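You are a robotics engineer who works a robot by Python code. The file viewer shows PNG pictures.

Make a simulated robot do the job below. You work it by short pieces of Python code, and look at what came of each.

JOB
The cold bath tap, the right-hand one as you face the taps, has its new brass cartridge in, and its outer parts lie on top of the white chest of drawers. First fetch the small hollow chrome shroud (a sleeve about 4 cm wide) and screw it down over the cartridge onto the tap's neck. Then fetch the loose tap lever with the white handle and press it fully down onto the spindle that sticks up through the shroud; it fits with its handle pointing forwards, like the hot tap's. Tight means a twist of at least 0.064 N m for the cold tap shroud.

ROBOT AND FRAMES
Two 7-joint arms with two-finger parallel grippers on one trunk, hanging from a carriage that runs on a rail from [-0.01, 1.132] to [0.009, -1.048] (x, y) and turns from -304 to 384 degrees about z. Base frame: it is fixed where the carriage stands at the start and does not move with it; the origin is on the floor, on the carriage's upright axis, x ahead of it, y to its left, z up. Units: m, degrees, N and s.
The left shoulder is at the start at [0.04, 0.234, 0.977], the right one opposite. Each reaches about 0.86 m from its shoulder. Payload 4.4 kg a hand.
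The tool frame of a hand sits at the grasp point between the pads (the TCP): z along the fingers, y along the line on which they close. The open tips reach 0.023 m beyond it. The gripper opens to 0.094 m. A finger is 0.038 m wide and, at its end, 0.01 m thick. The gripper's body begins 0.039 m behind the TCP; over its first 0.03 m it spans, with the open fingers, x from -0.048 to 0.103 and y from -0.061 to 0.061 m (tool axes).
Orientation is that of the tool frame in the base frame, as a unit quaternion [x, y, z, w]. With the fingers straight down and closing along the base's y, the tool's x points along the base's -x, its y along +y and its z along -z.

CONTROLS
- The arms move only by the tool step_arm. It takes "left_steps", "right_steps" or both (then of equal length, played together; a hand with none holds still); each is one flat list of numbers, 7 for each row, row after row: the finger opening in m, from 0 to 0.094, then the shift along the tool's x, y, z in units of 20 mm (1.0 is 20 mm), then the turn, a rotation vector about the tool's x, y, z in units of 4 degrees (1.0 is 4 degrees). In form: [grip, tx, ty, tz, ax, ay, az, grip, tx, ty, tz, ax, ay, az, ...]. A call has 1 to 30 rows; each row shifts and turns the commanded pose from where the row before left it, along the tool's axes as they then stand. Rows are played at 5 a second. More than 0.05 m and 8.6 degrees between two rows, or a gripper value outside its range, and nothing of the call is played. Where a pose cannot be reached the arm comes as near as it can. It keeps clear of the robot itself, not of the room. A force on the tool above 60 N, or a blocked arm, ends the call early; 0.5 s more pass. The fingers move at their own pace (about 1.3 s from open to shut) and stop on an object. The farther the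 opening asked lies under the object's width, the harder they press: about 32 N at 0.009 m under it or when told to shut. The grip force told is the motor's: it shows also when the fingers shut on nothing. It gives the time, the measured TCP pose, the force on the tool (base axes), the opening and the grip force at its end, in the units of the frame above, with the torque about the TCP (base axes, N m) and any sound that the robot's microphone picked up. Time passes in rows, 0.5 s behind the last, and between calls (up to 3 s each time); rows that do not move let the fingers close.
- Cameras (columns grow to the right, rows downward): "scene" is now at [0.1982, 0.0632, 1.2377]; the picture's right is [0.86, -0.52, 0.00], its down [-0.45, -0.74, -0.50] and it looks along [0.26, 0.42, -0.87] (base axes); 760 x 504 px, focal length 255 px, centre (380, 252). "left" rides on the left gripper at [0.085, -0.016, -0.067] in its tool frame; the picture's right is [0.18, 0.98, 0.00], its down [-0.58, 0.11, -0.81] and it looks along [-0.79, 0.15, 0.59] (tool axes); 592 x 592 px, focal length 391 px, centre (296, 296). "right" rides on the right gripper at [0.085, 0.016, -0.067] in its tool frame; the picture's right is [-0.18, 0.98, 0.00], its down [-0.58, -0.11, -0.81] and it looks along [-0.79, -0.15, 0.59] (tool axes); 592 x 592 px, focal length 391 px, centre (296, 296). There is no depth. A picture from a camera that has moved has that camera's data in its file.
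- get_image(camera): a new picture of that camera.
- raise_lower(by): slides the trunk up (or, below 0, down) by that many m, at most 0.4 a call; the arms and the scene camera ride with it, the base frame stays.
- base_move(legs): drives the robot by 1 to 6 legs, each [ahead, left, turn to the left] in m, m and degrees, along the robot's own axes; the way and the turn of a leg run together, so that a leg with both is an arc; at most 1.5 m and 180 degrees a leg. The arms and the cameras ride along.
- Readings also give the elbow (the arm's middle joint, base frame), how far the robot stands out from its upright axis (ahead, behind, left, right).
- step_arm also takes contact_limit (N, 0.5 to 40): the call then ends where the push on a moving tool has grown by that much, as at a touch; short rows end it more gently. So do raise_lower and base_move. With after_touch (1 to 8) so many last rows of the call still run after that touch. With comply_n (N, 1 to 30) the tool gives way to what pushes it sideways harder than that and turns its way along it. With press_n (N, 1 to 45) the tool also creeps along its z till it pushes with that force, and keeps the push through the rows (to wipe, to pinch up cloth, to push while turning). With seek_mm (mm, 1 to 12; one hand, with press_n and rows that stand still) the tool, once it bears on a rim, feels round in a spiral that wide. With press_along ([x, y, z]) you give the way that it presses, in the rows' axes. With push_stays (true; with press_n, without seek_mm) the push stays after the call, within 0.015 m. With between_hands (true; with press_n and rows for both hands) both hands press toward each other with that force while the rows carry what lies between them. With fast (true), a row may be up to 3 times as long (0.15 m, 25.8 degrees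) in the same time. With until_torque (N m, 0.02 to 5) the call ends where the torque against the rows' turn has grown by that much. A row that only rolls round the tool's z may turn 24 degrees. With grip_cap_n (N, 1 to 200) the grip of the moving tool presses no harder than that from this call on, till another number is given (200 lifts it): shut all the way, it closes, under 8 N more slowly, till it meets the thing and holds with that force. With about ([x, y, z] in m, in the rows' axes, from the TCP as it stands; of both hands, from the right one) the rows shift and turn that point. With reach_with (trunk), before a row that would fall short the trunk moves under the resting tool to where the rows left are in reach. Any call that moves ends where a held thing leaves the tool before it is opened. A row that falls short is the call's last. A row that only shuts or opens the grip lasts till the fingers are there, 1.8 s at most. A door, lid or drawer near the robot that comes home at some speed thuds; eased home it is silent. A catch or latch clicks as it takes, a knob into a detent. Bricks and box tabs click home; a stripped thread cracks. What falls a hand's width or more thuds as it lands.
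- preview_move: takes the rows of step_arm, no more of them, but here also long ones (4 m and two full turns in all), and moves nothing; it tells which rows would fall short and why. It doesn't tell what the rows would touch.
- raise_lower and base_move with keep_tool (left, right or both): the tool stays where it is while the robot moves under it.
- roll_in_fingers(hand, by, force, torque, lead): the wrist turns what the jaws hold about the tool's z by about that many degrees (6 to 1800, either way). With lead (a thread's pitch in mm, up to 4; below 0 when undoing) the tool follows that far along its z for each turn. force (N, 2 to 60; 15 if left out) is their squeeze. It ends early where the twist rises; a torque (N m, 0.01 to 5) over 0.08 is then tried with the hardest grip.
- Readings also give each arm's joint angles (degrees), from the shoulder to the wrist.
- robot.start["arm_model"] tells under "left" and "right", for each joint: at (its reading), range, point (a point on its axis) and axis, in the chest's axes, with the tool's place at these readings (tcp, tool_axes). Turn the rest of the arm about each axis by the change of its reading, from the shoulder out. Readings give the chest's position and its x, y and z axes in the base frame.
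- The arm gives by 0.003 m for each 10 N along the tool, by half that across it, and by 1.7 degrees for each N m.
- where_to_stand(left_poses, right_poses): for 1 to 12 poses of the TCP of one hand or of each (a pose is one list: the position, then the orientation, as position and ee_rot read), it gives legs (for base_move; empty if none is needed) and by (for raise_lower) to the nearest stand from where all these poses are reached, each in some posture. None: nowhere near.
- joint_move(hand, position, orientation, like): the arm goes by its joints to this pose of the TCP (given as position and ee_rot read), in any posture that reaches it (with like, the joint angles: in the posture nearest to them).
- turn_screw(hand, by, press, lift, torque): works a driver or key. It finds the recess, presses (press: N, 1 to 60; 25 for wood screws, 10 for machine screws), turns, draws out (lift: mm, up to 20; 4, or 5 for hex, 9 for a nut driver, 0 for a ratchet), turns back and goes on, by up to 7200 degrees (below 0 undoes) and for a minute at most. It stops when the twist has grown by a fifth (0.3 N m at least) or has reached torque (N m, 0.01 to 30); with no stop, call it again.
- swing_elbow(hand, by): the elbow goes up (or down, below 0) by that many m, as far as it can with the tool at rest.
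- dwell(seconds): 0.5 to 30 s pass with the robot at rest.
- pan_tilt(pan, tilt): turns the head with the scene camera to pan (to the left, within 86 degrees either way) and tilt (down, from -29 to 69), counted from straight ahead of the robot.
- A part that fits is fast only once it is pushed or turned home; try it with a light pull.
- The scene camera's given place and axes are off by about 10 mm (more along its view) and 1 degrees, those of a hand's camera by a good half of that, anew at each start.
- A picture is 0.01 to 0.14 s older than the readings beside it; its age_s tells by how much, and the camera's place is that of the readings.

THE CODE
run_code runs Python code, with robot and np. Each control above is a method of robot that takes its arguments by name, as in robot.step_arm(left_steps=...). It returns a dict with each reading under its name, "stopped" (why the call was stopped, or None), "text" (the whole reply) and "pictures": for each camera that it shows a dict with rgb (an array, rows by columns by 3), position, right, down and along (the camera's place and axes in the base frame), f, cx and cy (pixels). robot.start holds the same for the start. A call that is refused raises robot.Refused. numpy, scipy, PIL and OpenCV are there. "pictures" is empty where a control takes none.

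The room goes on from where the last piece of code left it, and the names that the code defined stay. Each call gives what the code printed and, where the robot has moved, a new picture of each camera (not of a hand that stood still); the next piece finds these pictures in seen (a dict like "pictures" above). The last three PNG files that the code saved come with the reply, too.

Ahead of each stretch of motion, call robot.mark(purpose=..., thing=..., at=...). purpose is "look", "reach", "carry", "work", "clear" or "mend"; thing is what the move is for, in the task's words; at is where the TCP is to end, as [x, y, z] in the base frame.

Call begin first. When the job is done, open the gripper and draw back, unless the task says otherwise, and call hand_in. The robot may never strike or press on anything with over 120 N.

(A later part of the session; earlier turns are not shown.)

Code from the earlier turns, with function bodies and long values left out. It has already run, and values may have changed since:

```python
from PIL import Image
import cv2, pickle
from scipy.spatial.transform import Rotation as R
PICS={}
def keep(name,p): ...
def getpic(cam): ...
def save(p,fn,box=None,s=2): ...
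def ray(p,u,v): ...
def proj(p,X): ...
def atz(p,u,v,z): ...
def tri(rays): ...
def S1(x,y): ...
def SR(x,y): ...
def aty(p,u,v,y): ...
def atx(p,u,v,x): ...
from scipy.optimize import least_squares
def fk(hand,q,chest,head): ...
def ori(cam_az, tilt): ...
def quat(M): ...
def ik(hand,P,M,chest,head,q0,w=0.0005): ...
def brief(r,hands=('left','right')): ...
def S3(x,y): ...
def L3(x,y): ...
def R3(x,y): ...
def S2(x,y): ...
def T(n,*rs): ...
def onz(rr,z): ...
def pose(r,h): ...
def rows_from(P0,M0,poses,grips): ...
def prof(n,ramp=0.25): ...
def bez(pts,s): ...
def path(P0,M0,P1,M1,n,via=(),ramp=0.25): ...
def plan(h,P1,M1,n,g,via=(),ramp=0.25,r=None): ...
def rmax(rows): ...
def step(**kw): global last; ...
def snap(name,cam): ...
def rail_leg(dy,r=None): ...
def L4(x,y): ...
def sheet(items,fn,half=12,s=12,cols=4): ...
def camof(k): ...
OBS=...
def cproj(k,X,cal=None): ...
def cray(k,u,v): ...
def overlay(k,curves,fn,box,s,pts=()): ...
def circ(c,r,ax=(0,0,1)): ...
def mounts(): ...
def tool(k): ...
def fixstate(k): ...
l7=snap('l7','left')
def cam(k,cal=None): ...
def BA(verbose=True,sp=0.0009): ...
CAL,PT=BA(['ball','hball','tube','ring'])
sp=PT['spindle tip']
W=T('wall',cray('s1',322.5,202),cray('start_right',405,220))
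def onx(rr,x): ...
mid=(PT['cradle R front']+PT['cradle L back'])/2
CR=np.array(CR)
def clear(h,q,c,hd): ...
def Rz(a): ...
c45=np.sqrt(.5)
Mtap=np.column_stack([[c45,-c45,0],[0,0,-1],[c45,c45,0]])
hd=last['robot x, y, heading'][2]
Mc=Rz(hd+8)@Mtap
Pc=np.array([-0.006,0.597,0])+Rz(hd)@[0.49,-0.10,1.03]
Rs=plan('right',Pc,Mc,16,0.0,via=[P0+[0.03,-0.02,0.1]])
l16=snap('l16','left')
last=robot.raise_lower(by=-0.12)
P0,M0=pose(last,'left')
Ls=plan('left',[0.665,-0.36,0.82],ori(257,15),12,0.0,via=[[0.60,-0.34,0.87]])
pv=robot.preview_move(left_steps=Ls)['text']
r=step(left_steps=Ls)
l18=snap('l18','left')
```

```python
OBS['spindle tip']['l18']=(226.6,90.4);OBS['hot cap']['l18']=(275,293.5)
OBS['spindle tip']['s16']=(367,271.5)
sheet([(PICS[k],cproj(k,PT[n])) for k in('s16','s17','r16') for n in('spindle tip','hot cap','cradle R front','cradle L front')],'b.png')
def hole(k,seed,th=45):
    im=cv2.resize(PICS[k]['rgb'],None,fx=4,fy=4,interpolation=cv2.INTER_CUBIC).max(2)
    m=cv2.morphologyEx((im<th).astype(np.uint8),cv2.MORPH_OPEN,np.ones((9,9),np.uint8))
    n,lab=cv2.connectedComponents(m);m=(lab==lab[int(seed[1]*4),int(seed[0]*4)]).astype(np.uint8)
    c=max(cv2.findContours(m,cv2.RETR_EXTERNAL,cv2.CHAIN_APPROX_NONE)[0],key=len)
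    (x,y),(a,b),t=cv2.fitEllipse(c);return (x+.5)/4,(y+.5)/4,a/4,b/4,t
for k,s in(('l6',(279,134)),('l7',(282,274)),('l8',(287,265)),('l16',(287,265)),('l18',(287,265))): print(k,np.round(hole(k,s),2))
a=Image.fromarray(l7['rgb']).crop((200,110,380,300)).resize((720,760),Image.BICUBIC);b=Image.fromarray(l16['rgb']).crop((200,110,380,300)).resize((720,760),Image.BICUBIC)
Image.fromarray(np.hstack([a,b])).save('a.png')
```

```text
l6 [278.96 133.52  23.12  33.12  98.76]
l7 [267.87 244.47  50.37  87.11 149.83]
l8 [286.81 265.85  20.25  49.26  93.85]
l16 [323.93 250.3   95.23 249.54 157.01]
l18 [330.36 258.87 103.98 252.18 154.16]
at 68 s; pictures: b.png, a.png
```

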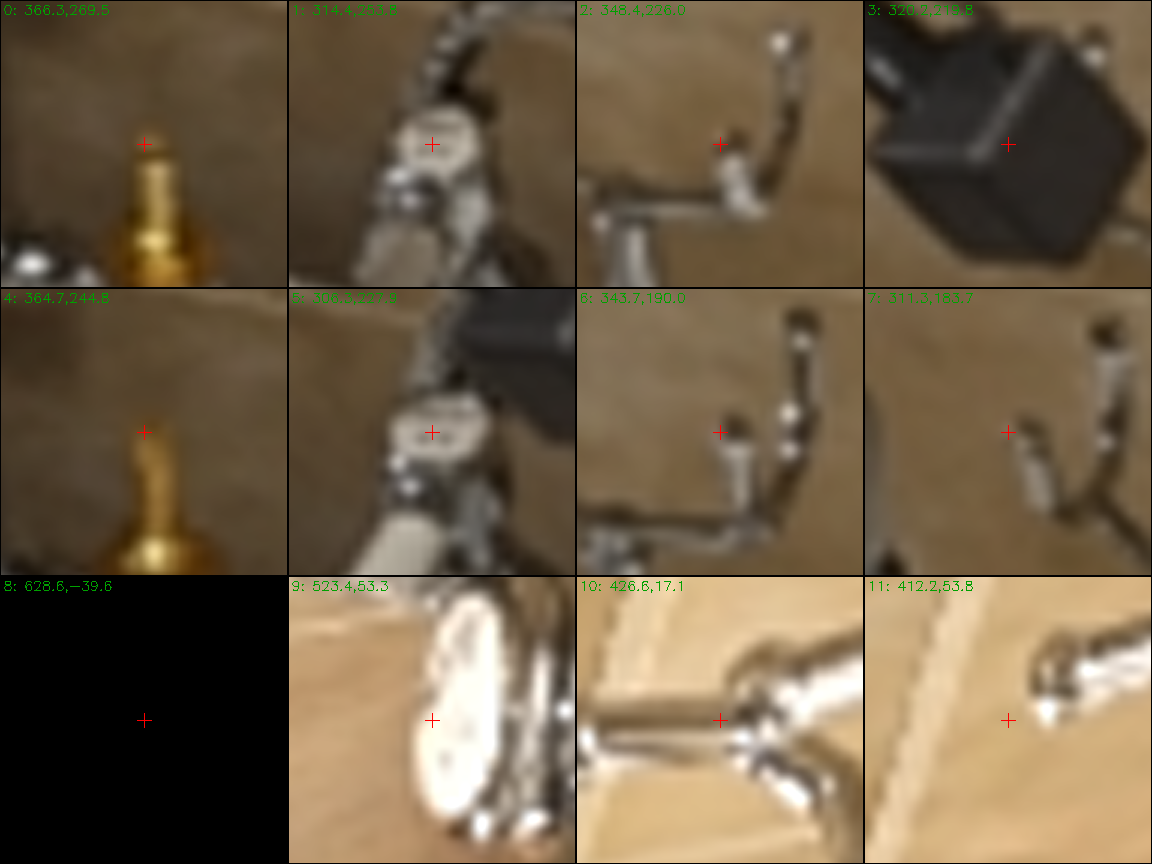

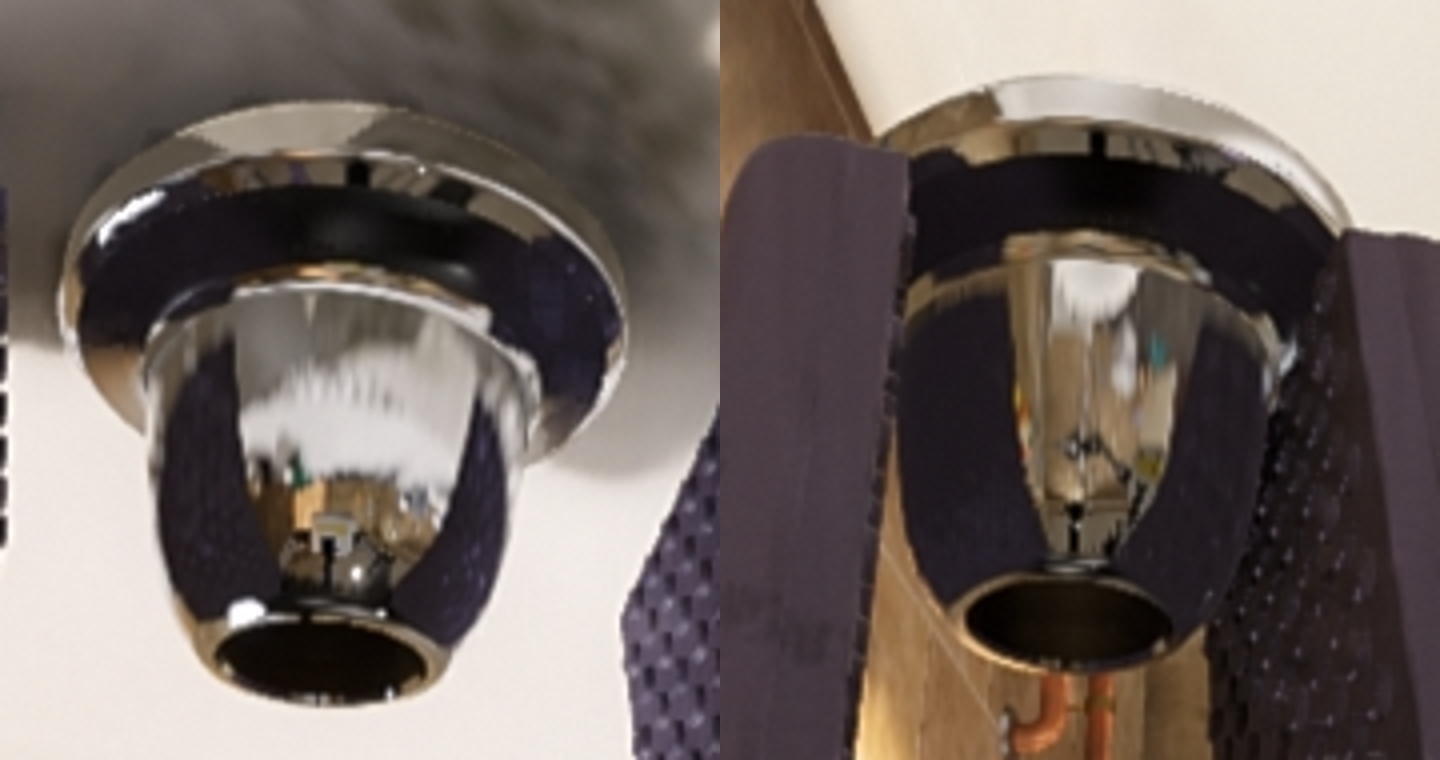

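```python
OBS['shtop']['l7']=(280.2,274.7);OBS['shtop']['l6']=(279,133.5)
OBS['spindle tip'].update(s16=(367,269.7),s17=(365.4,245))
OBS['hot cap'].update(s16=(315,253.4),s17=(307.4,227.5),r16=(525.6,52))
OBS['cradle R front'].update(s16=(349.4,226.3),s17=(345,190.3))
OBS['cradle L front'].update(s17=(313,186.3),r16=(416,51.5))
CAL,PT=BA(['spindle tip','hot cap','shtop','brass flange','cradle R front'])
def c4(l): return np.array(l)/4+[200,110]
E={'l7':(c4([(215,652),(426,666),(320,619),(320,699)]),c4([(335,101),(230,113),(160,150),(450,122),(540,175)])),
   'l16':(c4([(245,615),(452,628),(350,577),(348,665)]),c4([(360,75),(265,87),(170,130),(480,100),(570,155)]))}
def cres(k,uvs,c,r,ax):
    out=[]
    for uv in uvs:
        o,d=cray(k,*uv);X=o+d*((c-o)@ax)/(d@ax);v=X-c;n=np.linalg.norm(v)
        Y=c+v/n*r;t=np.cross(ax,v/n);a=cproj(k,Y);b=cproj(k,Y+t*1e-4)-a;b/=np.linalg.norm(b)
        out.append((uv-a)@[-b[1],b[0]])
    return out
Z=np.array([0,0,1.]);P16,M16=tool('l16')
def f(x):
    c7=PT['shtop'];rh,rb,H=x[:3];c=P16+M16@x[3:6];ax=M16@np.array([x[6],x[7],-np.sqrt(1-x[6]**2-x[7]**2)])
    return np.r_[cres('l7',E['l7'][0],c7,rh,Z),cres('l7',E['l7'][1],c7-Z*H,rb,Z),cres('l16',E['l16'][0],c,rh,ax),cres('l16',E['l16'][1],c-ax*H,rb,ax),(rb-0.0205)/0.001,(x[6]+0.2588)/0.05]
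s=least_squares(f,[.007,.02,.029,-.004,0,.006,-.2588,0],x_scale=.001);print(s.x,s.fun.round(1),np.degrees(np.arcsin(s.x[6:])))
SHT=s.x[3:6];SHA=np.array([s.x[6],s.x[7],-np.sqrt(1-s.x[6]**2-s.x[7]**2)]);SHH=s.x[2]
P,M=tool('l7');print('before grasp',M.T@(PT['shtop']-P-CAL['l7']),M.T@Z)
```

```text
cost 40.88280853806365 finger [0.0185 0.0009 0.0229]
scene [ 0.0049 -0.0007  0.0052] [-0.278  -0.3044 -0.4529]
left [0.0013 0.0031 0.0081] [ 0.114   0.3549 -0.0988]
right [-0.004   0.0028  0.0128] [ 0.0168 -0.0405  0.3459]
spindle tip [ 0.6945 -0.3424  0.733 ] {'s1': [-0.2, -0.5], 'start_right': [0.1, 0.3], 'l18': [0.3, -0.4], 's16': [-0.4, -0.4], 's17': [-0.3, -0.4]}
hot cap [ 0.6923 -0.1634  0.7464] {'s1': [-0.1, -0.3], 'start_right': [-0.1, 0.0], 'start_scene': [-0.2, 0.3], 'l18': [-1.1, 0.9], 's16': [0.0, 0.7], 's17': [-0.3, 0.8], 'r16': [0.1, 0.1]}
shtop [-0.5111  1.1571  0.8484] {'l4': [0.4, -0.1], 'l6': [-0.3, 0.0], 'r3': [0.0, -0.4], 's3': [0.3, -0.1], 'l7': [0.1, 0.0]}
brass flange [ 0.6913 -0.3414  0.682 ] {'s1': [-0.2, -0.0], 'start_right': [-0.1, -0.1]}
cradle R front [ 0.706  -0.2948  0.901 ] {'s1': [-0.2, -0.1], 'start_right': [-0.2, 0.0], 's16': [-0.1, -0.1], 's17': [-0.1, 0.2]}
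[ 0.0071  0.0189  0.0303 -0.0046  0.0003  0.0061 -0.2622  0.0215] [ 0.4  0.1 -1.7 -0.2  0.5  0.6 -0.8  0.2 -0.8  0.2  0.3 -0.1 -0.2  0.3 -0.1 -0.  -0.2 -0.  -1.6 -0.1] [-15.2035   1.2313]
before grasp [-0.0047 -0.0016  0.0028] [-0.2593 -0.0012 -0.9658]
at 68 s; pictures: none, as the robot has not moved
```

```python
def align(M,a_tool,a_world):
    v=M@a_tool;ax=np.cross(v,a_world);s=np.linalg.norm(ax)
    return M if s<1e-9 else R.from_rotvec(ax/s*np.arctan2(s,v@a_world)).as_matrix()@M
SHA=np.array([-0.262,0.012,-0.965]);SHA/=np.linalg.norm(SHA)
SHB=SHT-SHA*SHH
sp=PT['spindle tip']
M1=align(ori(285,15),SHA,Z);P1=sp+[0,0,0.025]-M1@SHB;print(P1)
Ls=plan('left',P1,M1,8,0.0,via=[P1+[0,0,0.015]]);print(rmax(Ls))
r=step(left_steps=Ls)
l19=snap('l19','left');s19=snap('s19','scene')
P,M=tool('l19');b=P+M@SHB;print(b)
overlay('l19',[[b+Z*0.03,b-Z*0.08],[sp,sp-Z*0.05],circ(sp-Z*0.05,0.019)],'a.png',(170,0,420,220),5,pts=[sp])
```

```text
[ 0.6964 -0.3481  0.793 ]
(np.float64(0.0089), np.float64(4.4))
t 70.0 stopped: None
  left [0.6957, -0.3467, 0.7914] [0.787, -0.603, -0.107, -0.076] F [0.4, 0.3, -1.1] T [0.0, -0.03, 0.0] w 0.0266 gf 20.4
    q [87.5, 27.3, -95.6, 59.0, -96.7, 95.7, -35.1] elbow [0.4416, -0.2077, 0.9868]
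  base [0.0048, -0.5258, -8.1] chest [0.0042, -0.5268, 1.0049]
   left joints allow a turn about the tool's z of : [130.0, -210.0]
[ 0.6942 -0.3405  0.7567]
at 70 s; pictures: scene, left, a.png
```

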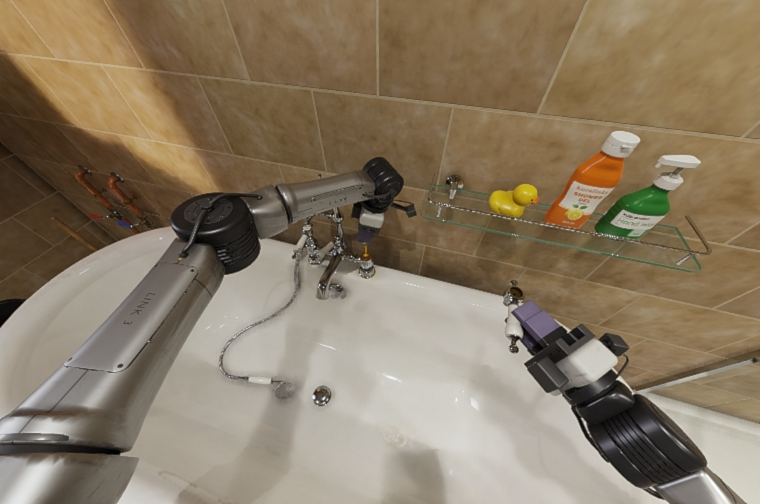

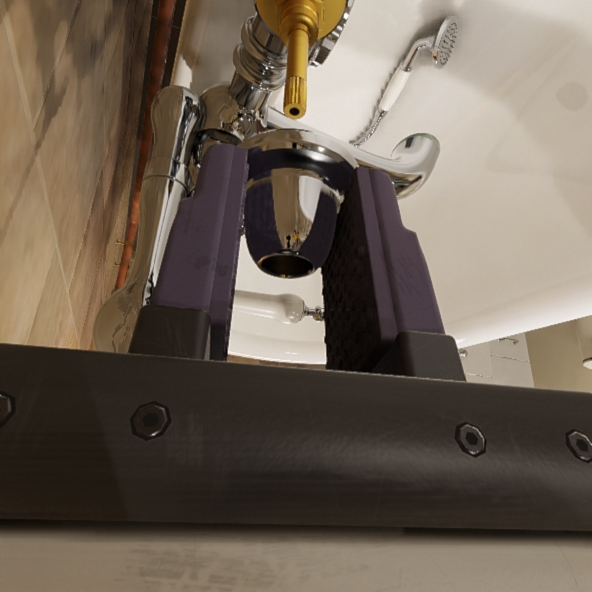

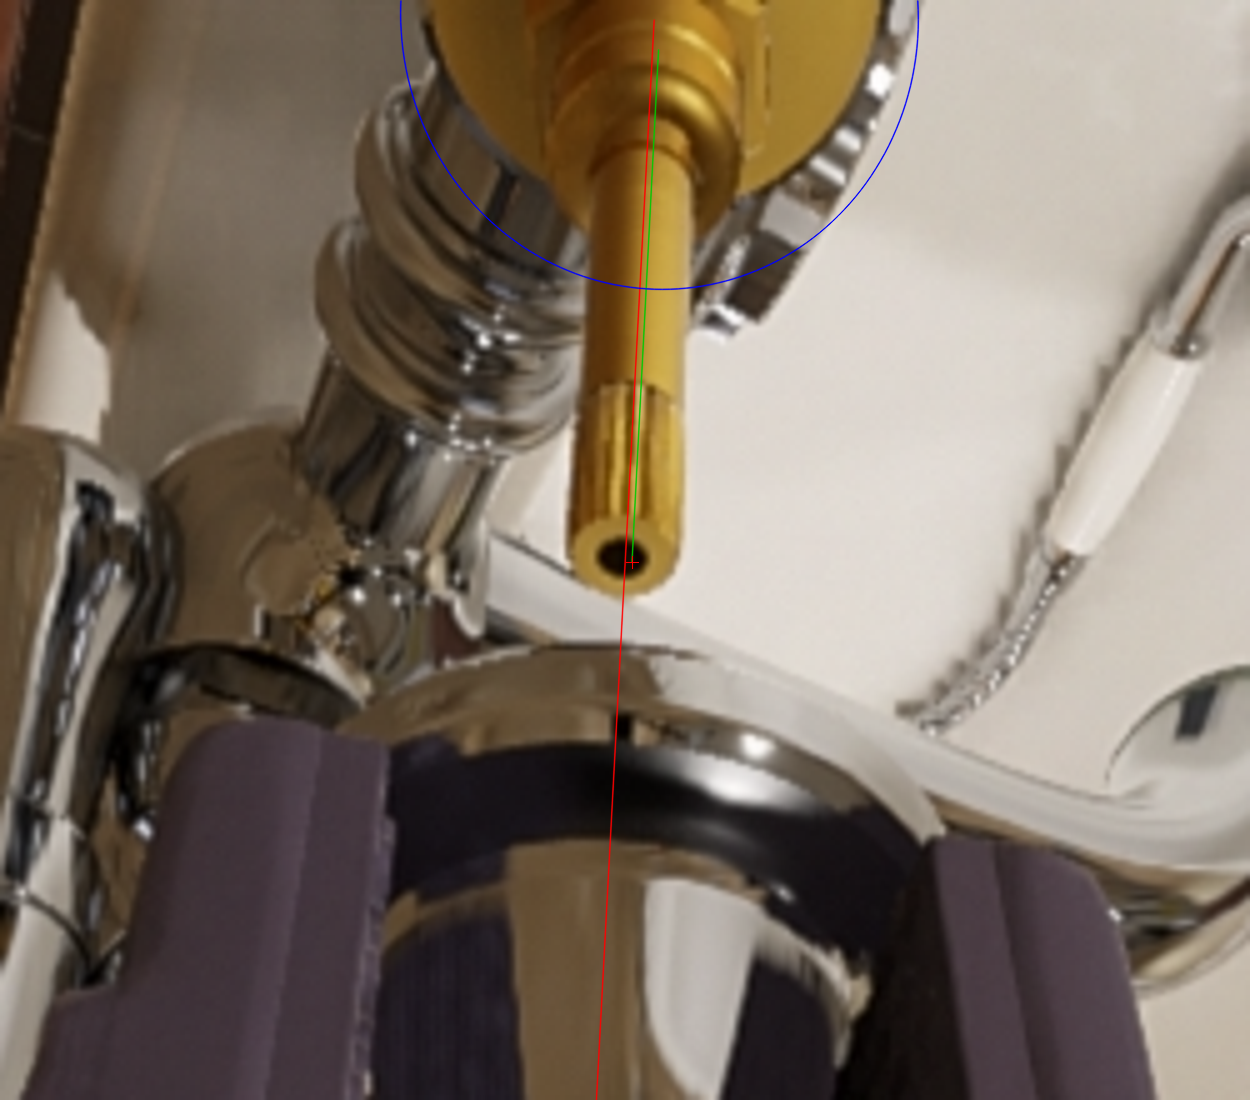

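```python
OBS['spindle tip']['l19']=(294.5,111.3)
CAL,PT=BA(['spindle tip']);sp=PT['spindle tip']
T('collar',cray('l19',298.5,37),cray('l18',235.3,26))
P,M=tool('l19');P=P+CAL['l19'];top=P+M@SHT;print(top,M@SHA)
d=sp-[0,0,0.003]-top;print(d)
P0,M0=pose(last,'left')
r=step(left_steps=plan('left',P0+d,None,12,0.0,via=[P0+[d[0],d[1],-0.01],P0+[d[0],d[1],-0.03]]),contact_limit=4)
l20=snap('l20','left');save(l20,'a.png',(190,90,400,320),5)
```

```text
cost 40.994888271376254 finger [0.0185 0.0009 0.0229]
scene [ 0.0048 -0.0007  0.0053] [-0.2789 -0.3083 -0.4563]
left [0.0012 0.0031 0.0081] [ 0.1181  0.3582 -0.0994]
right [-0.0041  0.0028  0.0128] [ 0.0176 -0.0297  0.3496]
spindle tip [ 0.6948 -0.3422  0.7325] {'s1': [-0.3, -0.5], 'start_right': [0.2, 0.3], 'l18': [0.2, -0.4], 's16': [-0.4, -0.5], 's17': [-0.3, -0.3], 'l19': [0.1, 0.0]}
collar [ 0.6949 -0.3428  0.6973] [0.0007 0.0007]
[ 0.6938 -0.3406  0.7871] [-0.0036  0.0014  1.    ]
[ 0.001  -0.0016 -0.0575]
t 73.1 stopped: None
  left [0.6975, -0.3473, 0.7343] [0.787, -0.603, -0.108, -0.077] F [-0.3, 0.1, -1.0] T [-0.02, 0.02, 0.0] w 0.0266 gf 20.5
    q [82.7, 25.4, -96.6, 54.9, -98.5, 90.7, -36.3] elbow [0.4396, -0.2163, 0.9554]
  base [0.0048, -0.5258, -8.1] chest [0.0041, -0.5267, 1.0049]
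   left joints allow a turn about the tool's z of : [130.0, -210.0]
at 73 s; pictures: scene, left, a.png
```

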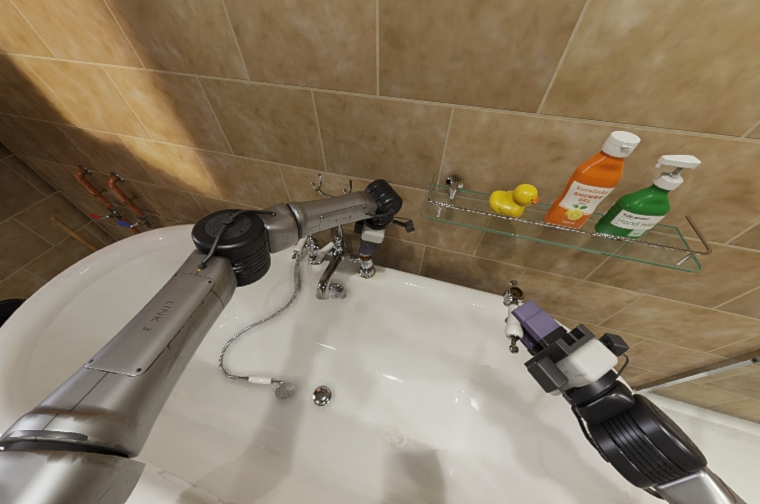

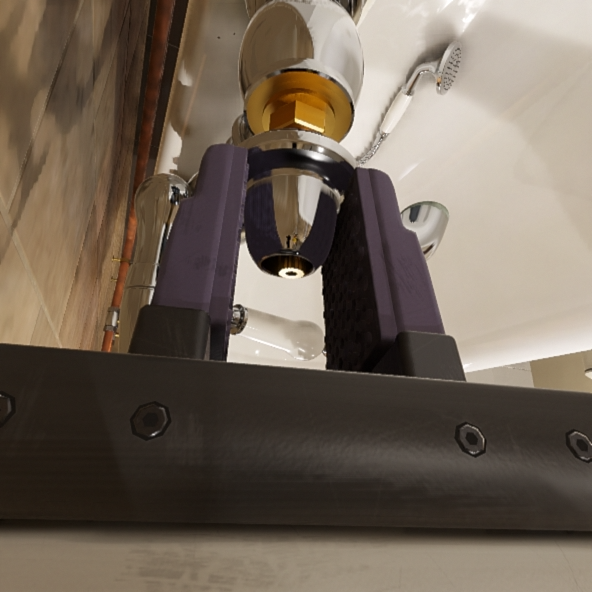

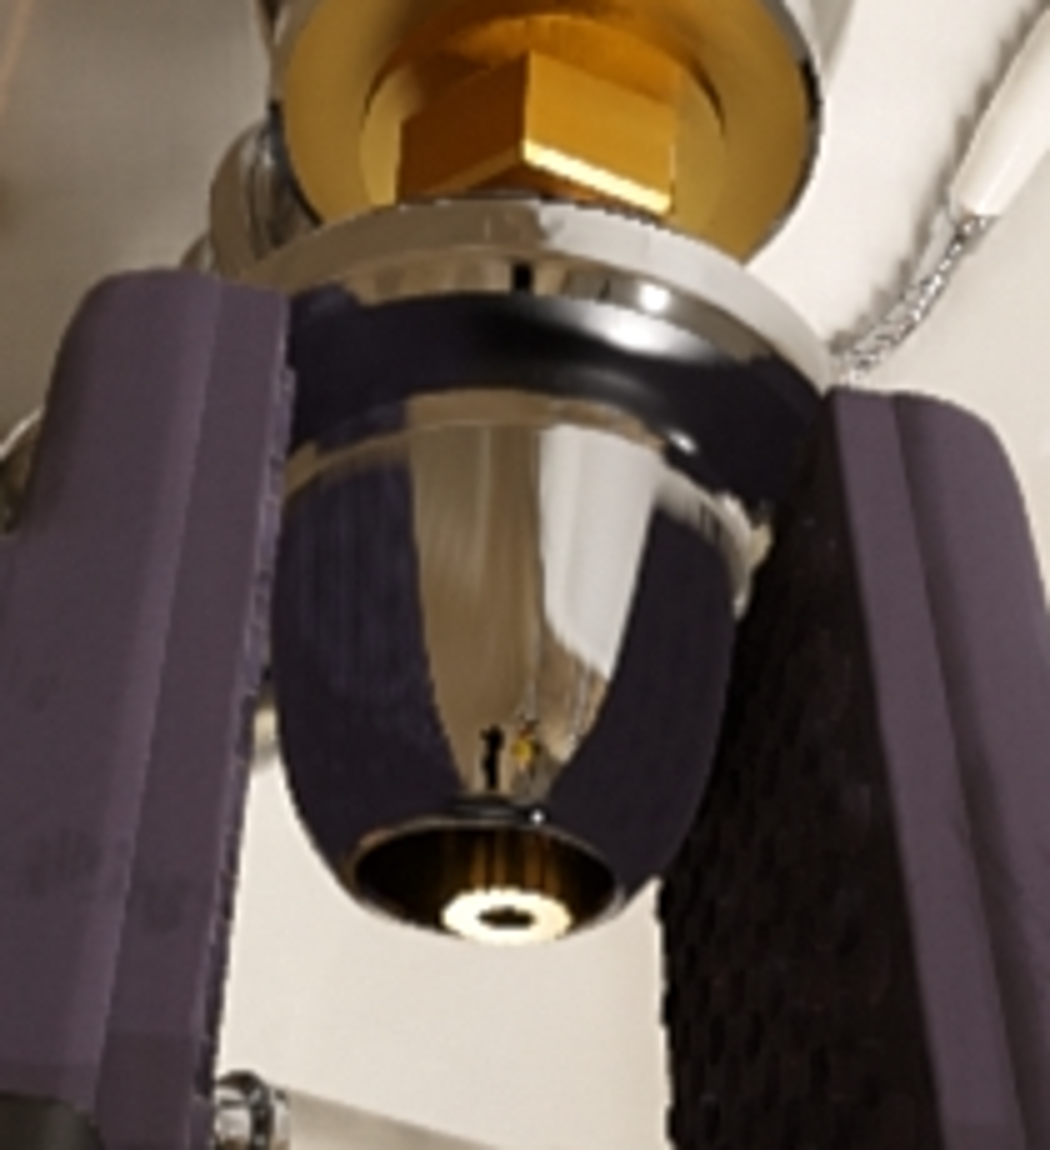

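```python
OBS['spindle tip']['l20']=(291.4,273.3)
CAL,PT=BA(['spindle tip']);sp=PT['spindle tip']
P,M=tool('l20');P=P+CAL['l20'];print(P,CAL['l20'],last['left_position'])
pts=np.vstack([np.array([(286,100),(808,130),(322,218),(750,262),(320,10),(765,20)])/5+[190,90],[[300,71.5]]])
s=least_squares(lambda x:np.r_[cres('l20',pts,x[:3],x[3],Z),(x[:2]-sp[:2])/0.0005],[*sp[:2],0.68,0.018],x_scale=.001);print(s.x,s.fun.round(1));neck=s.x[:3]
top=P+M@SHT;bot=P+M@SHB;print('top',top,'bot',bot)
overlay('l20',[circ(neck,s.x[3]),[sp,neck],[top,bot-Z*0.03],circ(bot,0.0189)],'a.png',(190,40,400,320),4)
```

```text
cost 41.29891180512779 finger [0.0185 0.0009 0.0229]
scene [ 0.0048 -0.0006  0.0055] [-0.2812 -0.3128 -0.4584]
left [0.0012 0.0032 0.0081] [ 0.1295  0.3588 -0.103 ]
right [-0.0041  0.0029  0.0127] [ 0.0226 -0.0192  0.3554]
spindle tip [ 0.695  -0.3419  0.732 ] {'s1': [-0.3, -0.4], 'start_right': [0.4, 0.3], 'l18': [0.2, -0.4], 's16': [-0.4, -0.4], 's17': [-0.3, -0.3], 'l19': [0.0, -0.1], 'l20': [0.1, 0.1]}
[ 0.698  -0.3469  0.7344] [-0.0004 -0.      0.0003] [0.6975, -0.3473, 0.7343]
[ 0.695  -0.3419  0.6768  0.0169] [-0.2 -0.1 -0.4  0.9  0.  -1.1  1.  -0.1 -0. ]
top [ 0.6961 -0.3411  0.7297] bot [ 0.6962 -0.3411  0.6994]
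at 73 s; pictures: a.png
```

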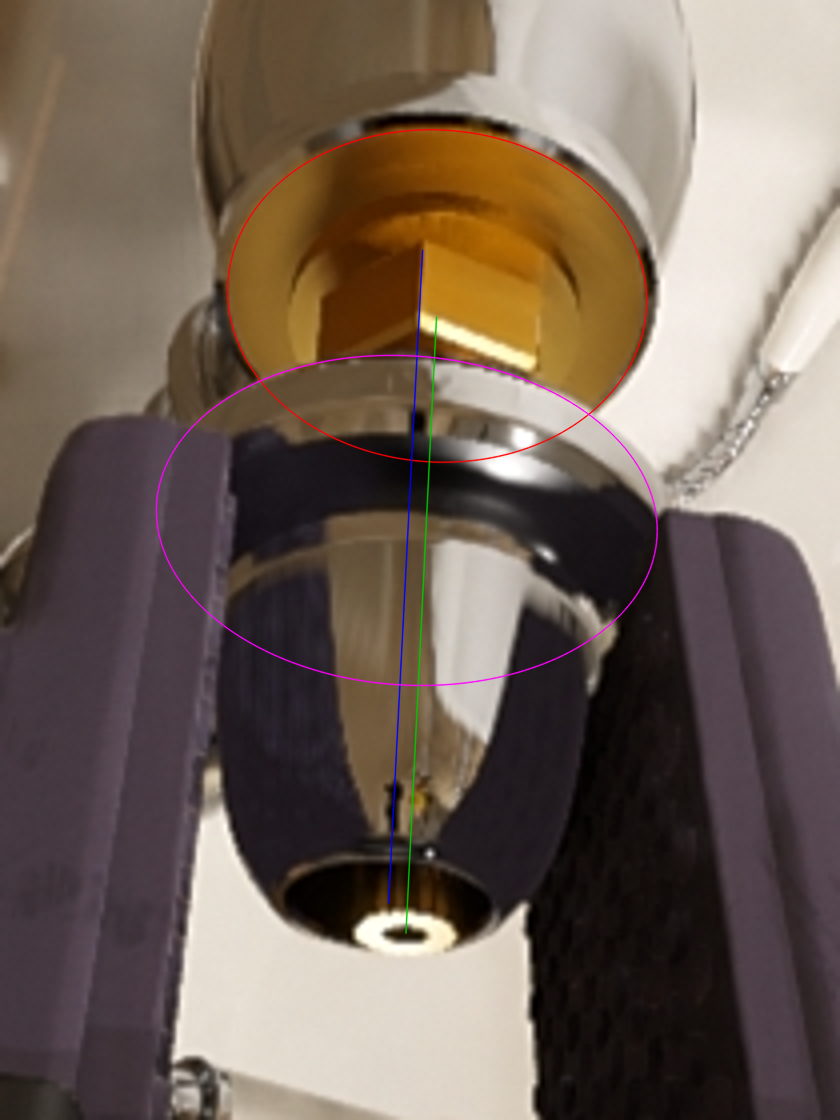

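```python
P0,M0=pose(last,'left');d=np.array([-0.0012,-0.0007,0])
ps=[(P0+d*min(1,(i+1)/2)-Z*z,M0) for i,z in enumerate([.003,.007,.011,.014,.016,.0175,.019,.020,.021,.022,.023,.024,.025,.026,.027])]
robot.mark(purpose="carry",thing="chrome shroud",at=(P0+d-Z*0.022).tolist())
r=step(left_steps=rows_from(P0,M0,ps,0.0),contact_limit=4)
l21=snap('l21','left');save(l21,'a.png',(190,70,400,370),4);print(tool('l21')[0])
```

```text
t 75.3 stopped: stopped in row 8 (left hand): the force on the tool changed by as much as was asked; the commanded pose now lies on the row's line, as far along as the tool got
  left [0.697, -0.3499, 0.7188] [0.787, -0.603, -0.107, -0.076] F [0.8, -0.7, 0.1] T [0.04, -0.02, -0.03] w 0.0266 gf 20.2
    q [81.4, 24.8, -96.9, 54.1, -98.9, 89.3, -36.2] elbow [0.4363, -0.2195, 0.9491]
  base [0.0048, -0.5258, -8.1] chest [0.0042, -0.5267, 1.0049]
   left joints allow a turn about the tool's z of : [130.0, -210.0]
   stopped in row 8 (left hand) : the force on the tool changed by as much as was asked; the commanded pose now lies on the row's line, as far along as the tool got
[ 0.6963 -0.3487  0.7176]
at 75 s; pictures: scene, left, a.png
```

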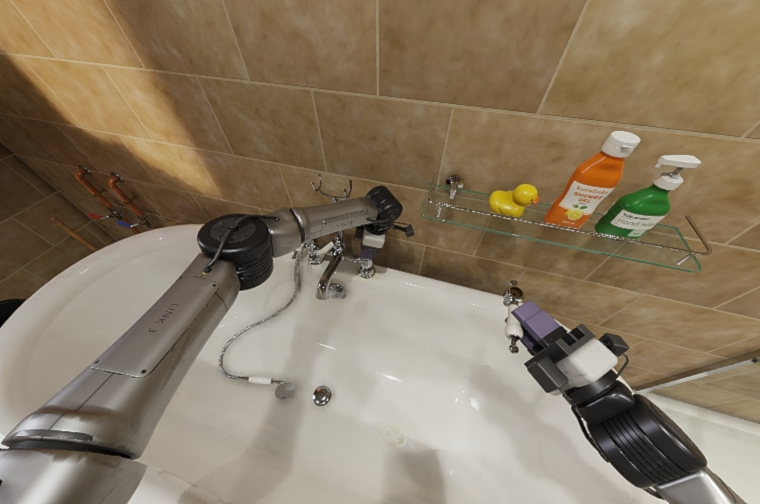

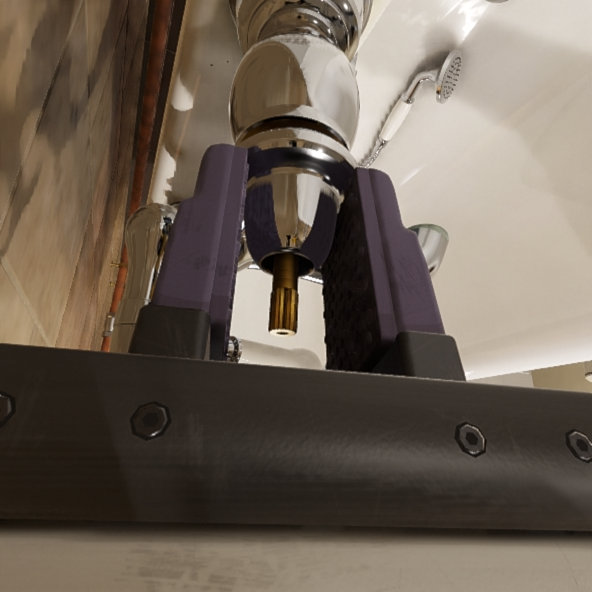

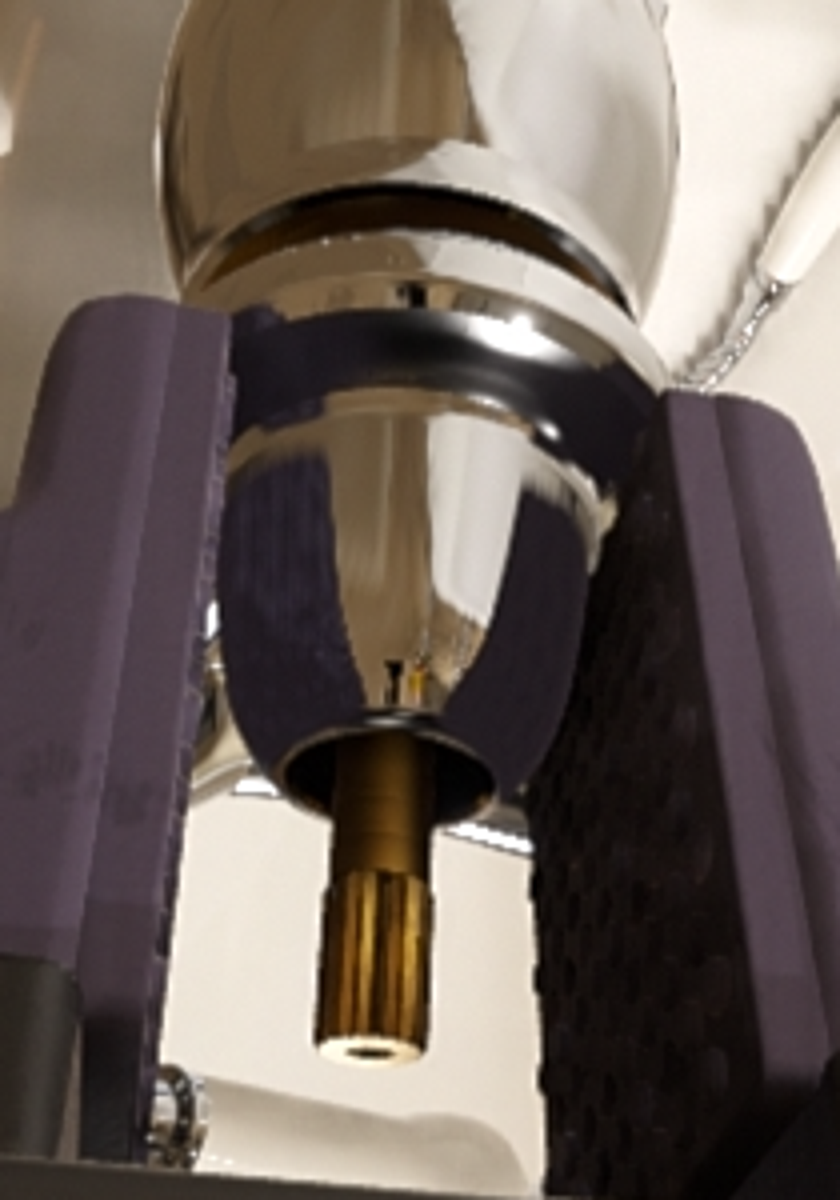

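```python
OBS['spindle tip']['l21']=(282.3,333)
CAL,PT=BA(['spindle tip']);sp=PT['spindle tip']
P,M=tool('l21');P=P+CAL['l21'];print('top',P+M@SHT,'bot',P+M@SHB)
AX=M.T@(-Z);PIV=M.T@(np.array([sp[0],sp[1],P[2]-0.018])-P);print(AX,PIV)
def turn_rows(deg,g,n,lead=0):
    da=np.diff(np.r_[0,prof(n,0.15)])*deg
    return [float(v) for a in da for v in (g,*(AX*lead*a/360/0.02),*(AX*a/4))]
Ls=turn_rows(85,0.0,12);print(rmax(Ls))
robot.mark(purpose="work",thing="chrome shroud",at=[0.690,-0.344,0.713])
r=step(left_steps=Ls,about=PIV.tolist(),press_n=4,press_along=AX.tolist(),until_torque=0.14)
l22=snap('l22','left');save(l22,'a.png',(190,70,400,370),4);P,M=tool('l22');print(P+M@SHT,P+M@SHB)
```

```text
cost 41.4596330513539 finger [0.0185 0.0009 0.0228]
scene [ 0.0048 -0.0006  0.0054] [-0.2821 -0.3135 -0.4561]
left [0.0012 0.0032 0.0081] [ 0.1306  0.3609 -0.0986]
right [-0.0041  0.0029  0.0127] [ 0.0249 -0.0224  0.3552]
spindle tip [ 0.6949 -0.342   0.7321] {'s1': [-0.3, -0.4], 'start_right': [0.3, 0.3], 'l18': [0.3, -0.5], 's16': [-0.4, -0.4], 's17': [-0.3, -0.3], 'l19': [0.0, -0.0], 'l20': [0.1, 0.1], 'l21': [-0.1, 0.0]}
top [ 0.6948 -0.3427  0.7129] bot [ 0.6949 -0.3427  0.6826]
[ 0.2611 -0.0095  0.9653] [-0.0018 -0.0001  0.0191]
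(np.float64(0.0), np.float64(8.0))
t 78.0 stopped: None
  left [0.6897, -0.3452, 0.715] [-0.176, 0.975, 0.028, 0.131] F [1.2, 0.1, 3.7] T [0.05, -0.09, -0.03] w 0.0256 gf 18.8
    q [83.2, 36.4, -101.1, 75.8, -107.3, 69.3, -106.6] elbow [0.4173, -0.1484, 0.9616]
  base [0.0048, -0.5258, -8.1] chest [0.0046, -0.5265, 1.005]
   left joints allow a turn about the tool's z of : [60.0, -290.0]
[ 0.6952 -0.3406  0.7092] [ 0.6954 -0.3407  0.6789]
at 78 s; pictures: scene, left, a.png
```

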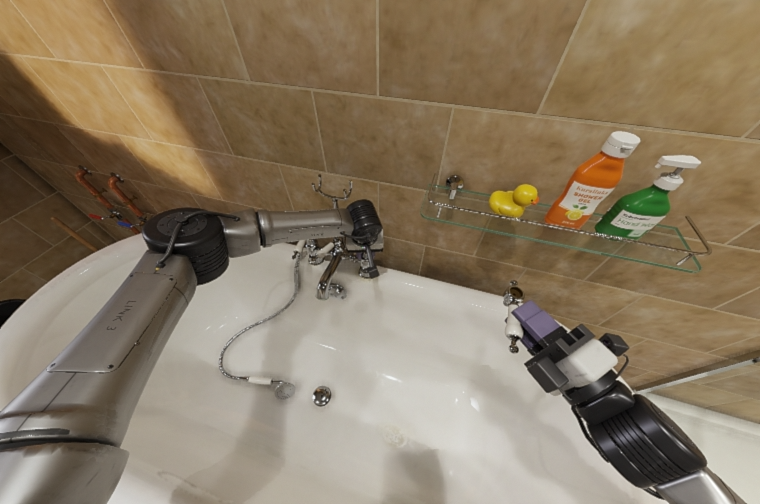

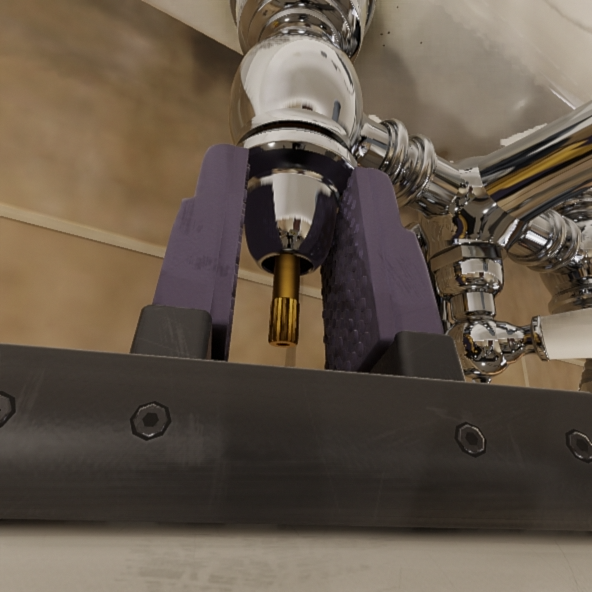

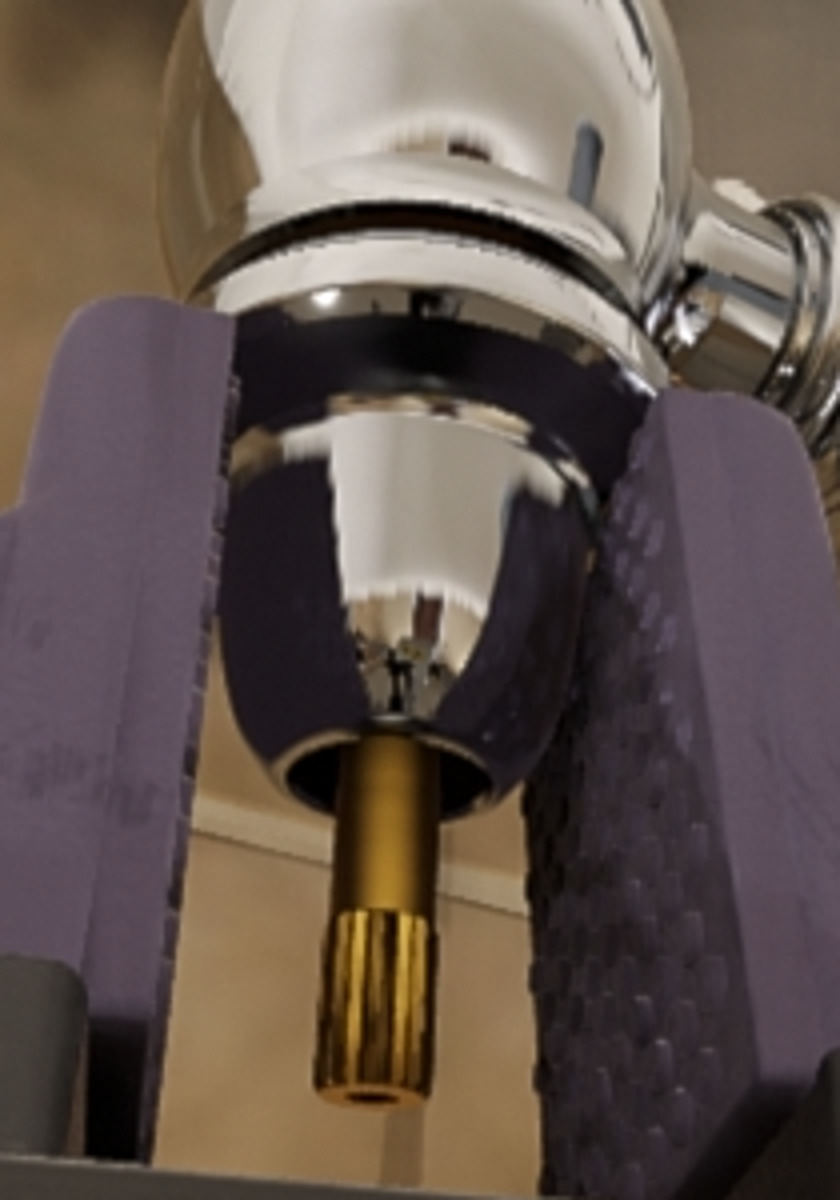

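```python
OBS['spindle tip']['l22']=(283,344.3)
CAL,PT=BA(['spindle tip']);sp=PT['spindle tip']
P,M=tool('l22');P=P+CAL['l22'];print('top',P+M@SHT,'bot',P+M@SHB)
PIV=M.T@(np.array([sp[0],sp[1],P[2]-0.018])-P);print(M.T@(-Z),PIV)
PIV=np.array([-0.0013,0.0001,0.019])
def back(deg=85,up=0.001,close=True):
    rows=[0.036,*(-AX*up/0.02),0,0,0]+turn_rows(-deg,0.036,12)+([0.0]*7 if close else [])
    return step(left_steps=[float(v) for v in rows],about=PIV.tolist())
def fwd(deg=85,tq=0.14,n=12,f=4):
    return step(left_steps=turn_rows(deg,0.0,n),about=PIV.tolist(),press_n=f,press_along=AX.tolist(),until_torque=tq)
def strip(keys,fn,box=(210,80,380,380),s=3):
    Image.fromarray(np.hstack([np.array(Image.fromarray(PICS[k]['rgb']).crop(box).resize(((box[2]-box[0])*s,(box[3]-box[1])*s),Image.BICUBIC)) for k in keys])).save(fn)
r=back();snap('l23','left')
if r['stopped'] is None and 0.023<r['left_gripper_width']<0.03:
    r=fwd()
snap('l24','left');strip(['l22','l23','l24'],'a.png')
```

```text
cost 41.98703000394074 finger [0.0185 0.0009 0.0229]
scene [ 0.0047 -0.0006  0.0056] [-0.2865 -0.3198 -0.4566]
left [0.0012 0.0032 0.0081] [ 0.1357  0.373  -0.0907]
right [-0.0041  0.0029  0.0128] [ 0.0297 -0.0118  0.3665]
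spindle tip [ 0.6948 -0.3416  0.7317] {'s1': [-0.3, -0.3], 'start_right': [0.5, 0.1], 'l18': [0.4, -0.4], 's16': [-0.5, -0.4], 's17': [-0.4, -0.3], 'l19': [0.0, -0.0], 'l20': [0.1, 0.1], 'l21': [-0.1, -0.0], 'l22': [-0.2, 0.0]}
top [ 0.6955 -0.3412  0.7093] bot [ 0.6958 -0.3412  0.679 ]
[ 0.2674 -0.0071  0.9635] [-0.0002  0.0001  0.0187]
t 82.4 stopped: None
  left [0.6974, -0.3476, 0.7132] [0.788, -0.602, -0.104, -0.075] F [-0.9, -0.2, 0.0] T [0.03, -0.02, 0.02] w 0.0261 gf 18.6
    q [80.4, 25.0, -95.5, 54.0, -100.1, 89.4, -36.2] elbow [0.4379, -0.2206, 0.9415]
  base [0.0048, -0.5258, -8.1] chest [0.0042, -0.5267, 1.0049]
   left joints allow a turn about the tool's z of : [130.0, -210.0]
t 85.2 stopped: None
  left [0.6887, -0.3438, 0.7138] [-0.174, 0.976, 0.028, 0.129] F [-0.2, -0.8, 2.6] T [0.04, 0.02, -0.01] w 0.0261 gf 18.8
    q [82.4, 36.4, -99.9, 75.6, -107.5, 69.8, -107.2] elbow [0.417, -0.1493, 0.9565]
  base [0.0048, -0.5258, -8.1] chest [0.0043, -0.5266, 1.0049]
   left joints allow a turn about the tool's z of : [60.0, -290.0]
at 85 s; pictures: scene, a.png
```

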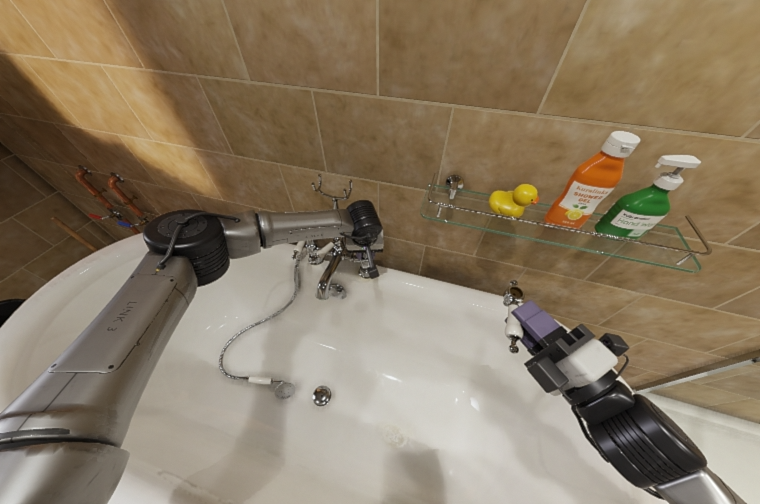

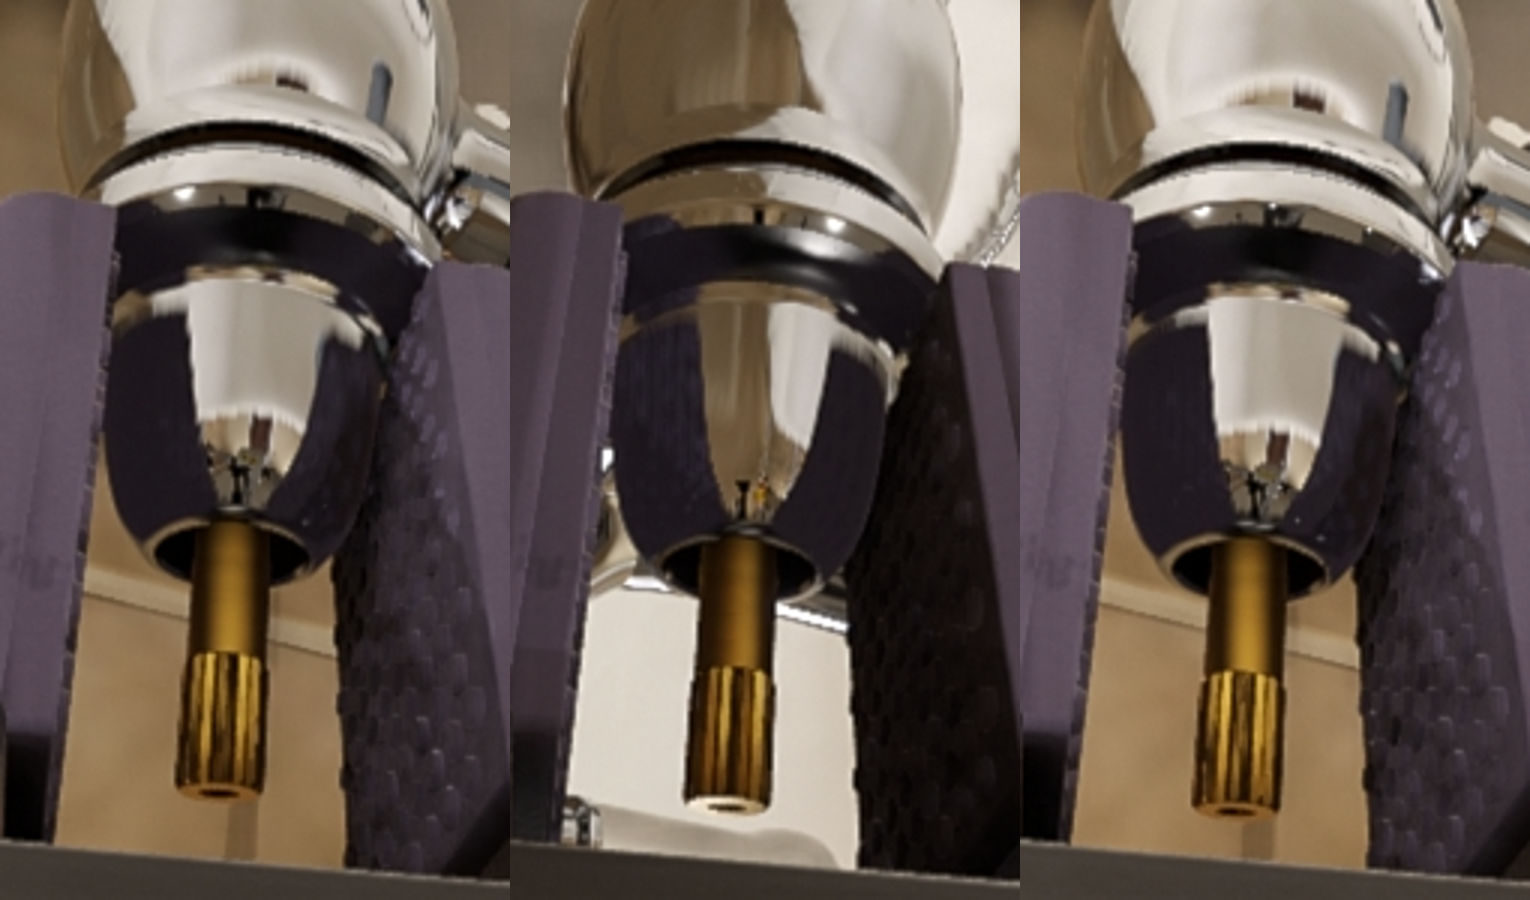

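```python
def meas(k):
    im=cv2.resize(PICS[k]['rgb'][230:365,245:325],None,fx=4,fy=4,interpolation=cv2.INTER_CUBIC).astype(float)
    m=((im[...,0]-im[...,2])>0.68*im[...,0])&(im[...,0]>25)
    m=cv2.morphologyEx(m.astype(np.uint8),cv2.MORPH_CLOSE,np.ones((15,15),np.uint8))
    m=cv2.morphologyEx(m,cv2.MORPH_OPEN,np.ones((15,15),np.uint8))
    ys,xs=np.nonzero(m);uc=xs[ys<ys.min()+120].mean()
    col=np.nonzero(m[:,int(uc)])[0]
    return round(245+uc/4,1),230+col.min()/4,230+col.max()/4,(col.max()-col.min())/4
for k in('l21','l22','l23','l24'): print(k,meas(k))
N=25
def stroke(up,tq=0.14):
    global N
    r=back(up=up);snap('l%d'%N,'left');print('   ',meas('l%d'%N));N+=1
    if r['stopped'] is not None or not 0.023<r['left_gripper_width']<0.03: return False
    r=fwd(tq=tq);snap('l%d'%N,'left');print('   ',meas('l%d'%N));N+=1
    return r['stopped'] is None
ok=stroke(0.0025)
if ok: ok=stroke(float(np.clip(0.002+(meas('l26')[1]-meas('l22')[1]-3)*0.00025,0.0005,0.003)))
strip(['l24','l26','l%d'%(N-1)],'a.png')
```

```text
l21 (np.float64(287.5), np.float64(252.75), np.float64(328.5), np.float64(75.75))
l22 (np.float64(286.8), np.float64(252.25), np.float64(346.0), np.float64(93.75))
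l23 (np.float64(285.5), np.float64(258.75), np.float64(344.75), np.float64(86.0))
l24 (np.float64(286.9), np.float64(258.25), np.float64(352.0), np.float64(93.75))
t 89.0 stopped: None
  left [0.6973, -0.3484, 0.7135] [0.788, -0.602, -0.106, -0.075] F [0.2, -1.2, 1.0] T [-0.01, -0.01, -0.03] w 0.0253 gf 19.7
    q [80.0, 25.0, -94.3, 53.9, -101.0, 90.1, -36.5] elbow [0.4363, -0.219, 0.9435]
  base [0.0048, -0.5258, -8.1] chest [0.0042, -0.5267, 1.0049]
   left joints allow a turn about the tool's z of : [130.0, -210.0]
    (np.float64(287.0), np.float64(253.25), np.float64(339.75), np.float64(86.5))
t 91.8 stopped: None
  left [0.6907, -0.3453, 0.715] [-0.174, 0.976, 0.027, 0.128] F [-0.1, -0.1, 3.8] T [0.05, 0.02, 0.0] w 0.0253 gf 19.9
    q [82.0, 36.5, -98.9, 75.6, -108.0, 70.5, -107.4] elbow [0.4192, -0.1473, 0.9566]
  base [0.0048, -0.5258, -8.1] chest [0.0043, -0.5266, 1.0049]
   left joints allow a turn about the tool's z of : [60.0, -290.0]
    (np.float64(286.7), np.float64(252.0), np.float64(347.25), np.float64(95.25))
t 95.6 stopped: None
  left [0.6963, -0.3484, 0.715] [0.786, -0.604, -0.108, -0.076] F [-2.3, -0.4, 1.4] T [-0.02, 0.1, -0.01] w 0.0257 gf 20.2
    q [79.5, 24.8, -93.4, 53.5, -101.8, 90.6, -36.8] elbow [0.4415, -0.2209, 0.9399]
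  base [0.0048, -0.5258, -8.1] chest [0.004, -0.5267, 1.005]
   left joints allow a turn about the tool's z of : [130.0, -210.0]
    (np.float64(286.7), np.float64(255.0), np.float64(343.25), np.float64(88.25))
t 98.5 stopped: None
  left [0.6891, -0.3446, 0.7143] [-0.176, 0.976, 0.028, 0.129] F [-3.3, -0.7, 3.0] T [-0.01, 0.04, 0.04] w 0.025 gf 19.5
    q [81.5, 36.5, -98.2, 75.6, -108.6, 70.9, -107.2] elbow [0.4164, -0.1491, 0.9526]
  base [0.0048, -0.5258, -8.1] chest [0.004, -0.5268, 1.0049]
   left joints allow a turn about the tool's z of : [60.0, -290.0]
    (np.float64(286.4), np.float64(254.0), np.float64(349.75), np.float64(95.75))
at 99 s; pictures: scene, a.png
```

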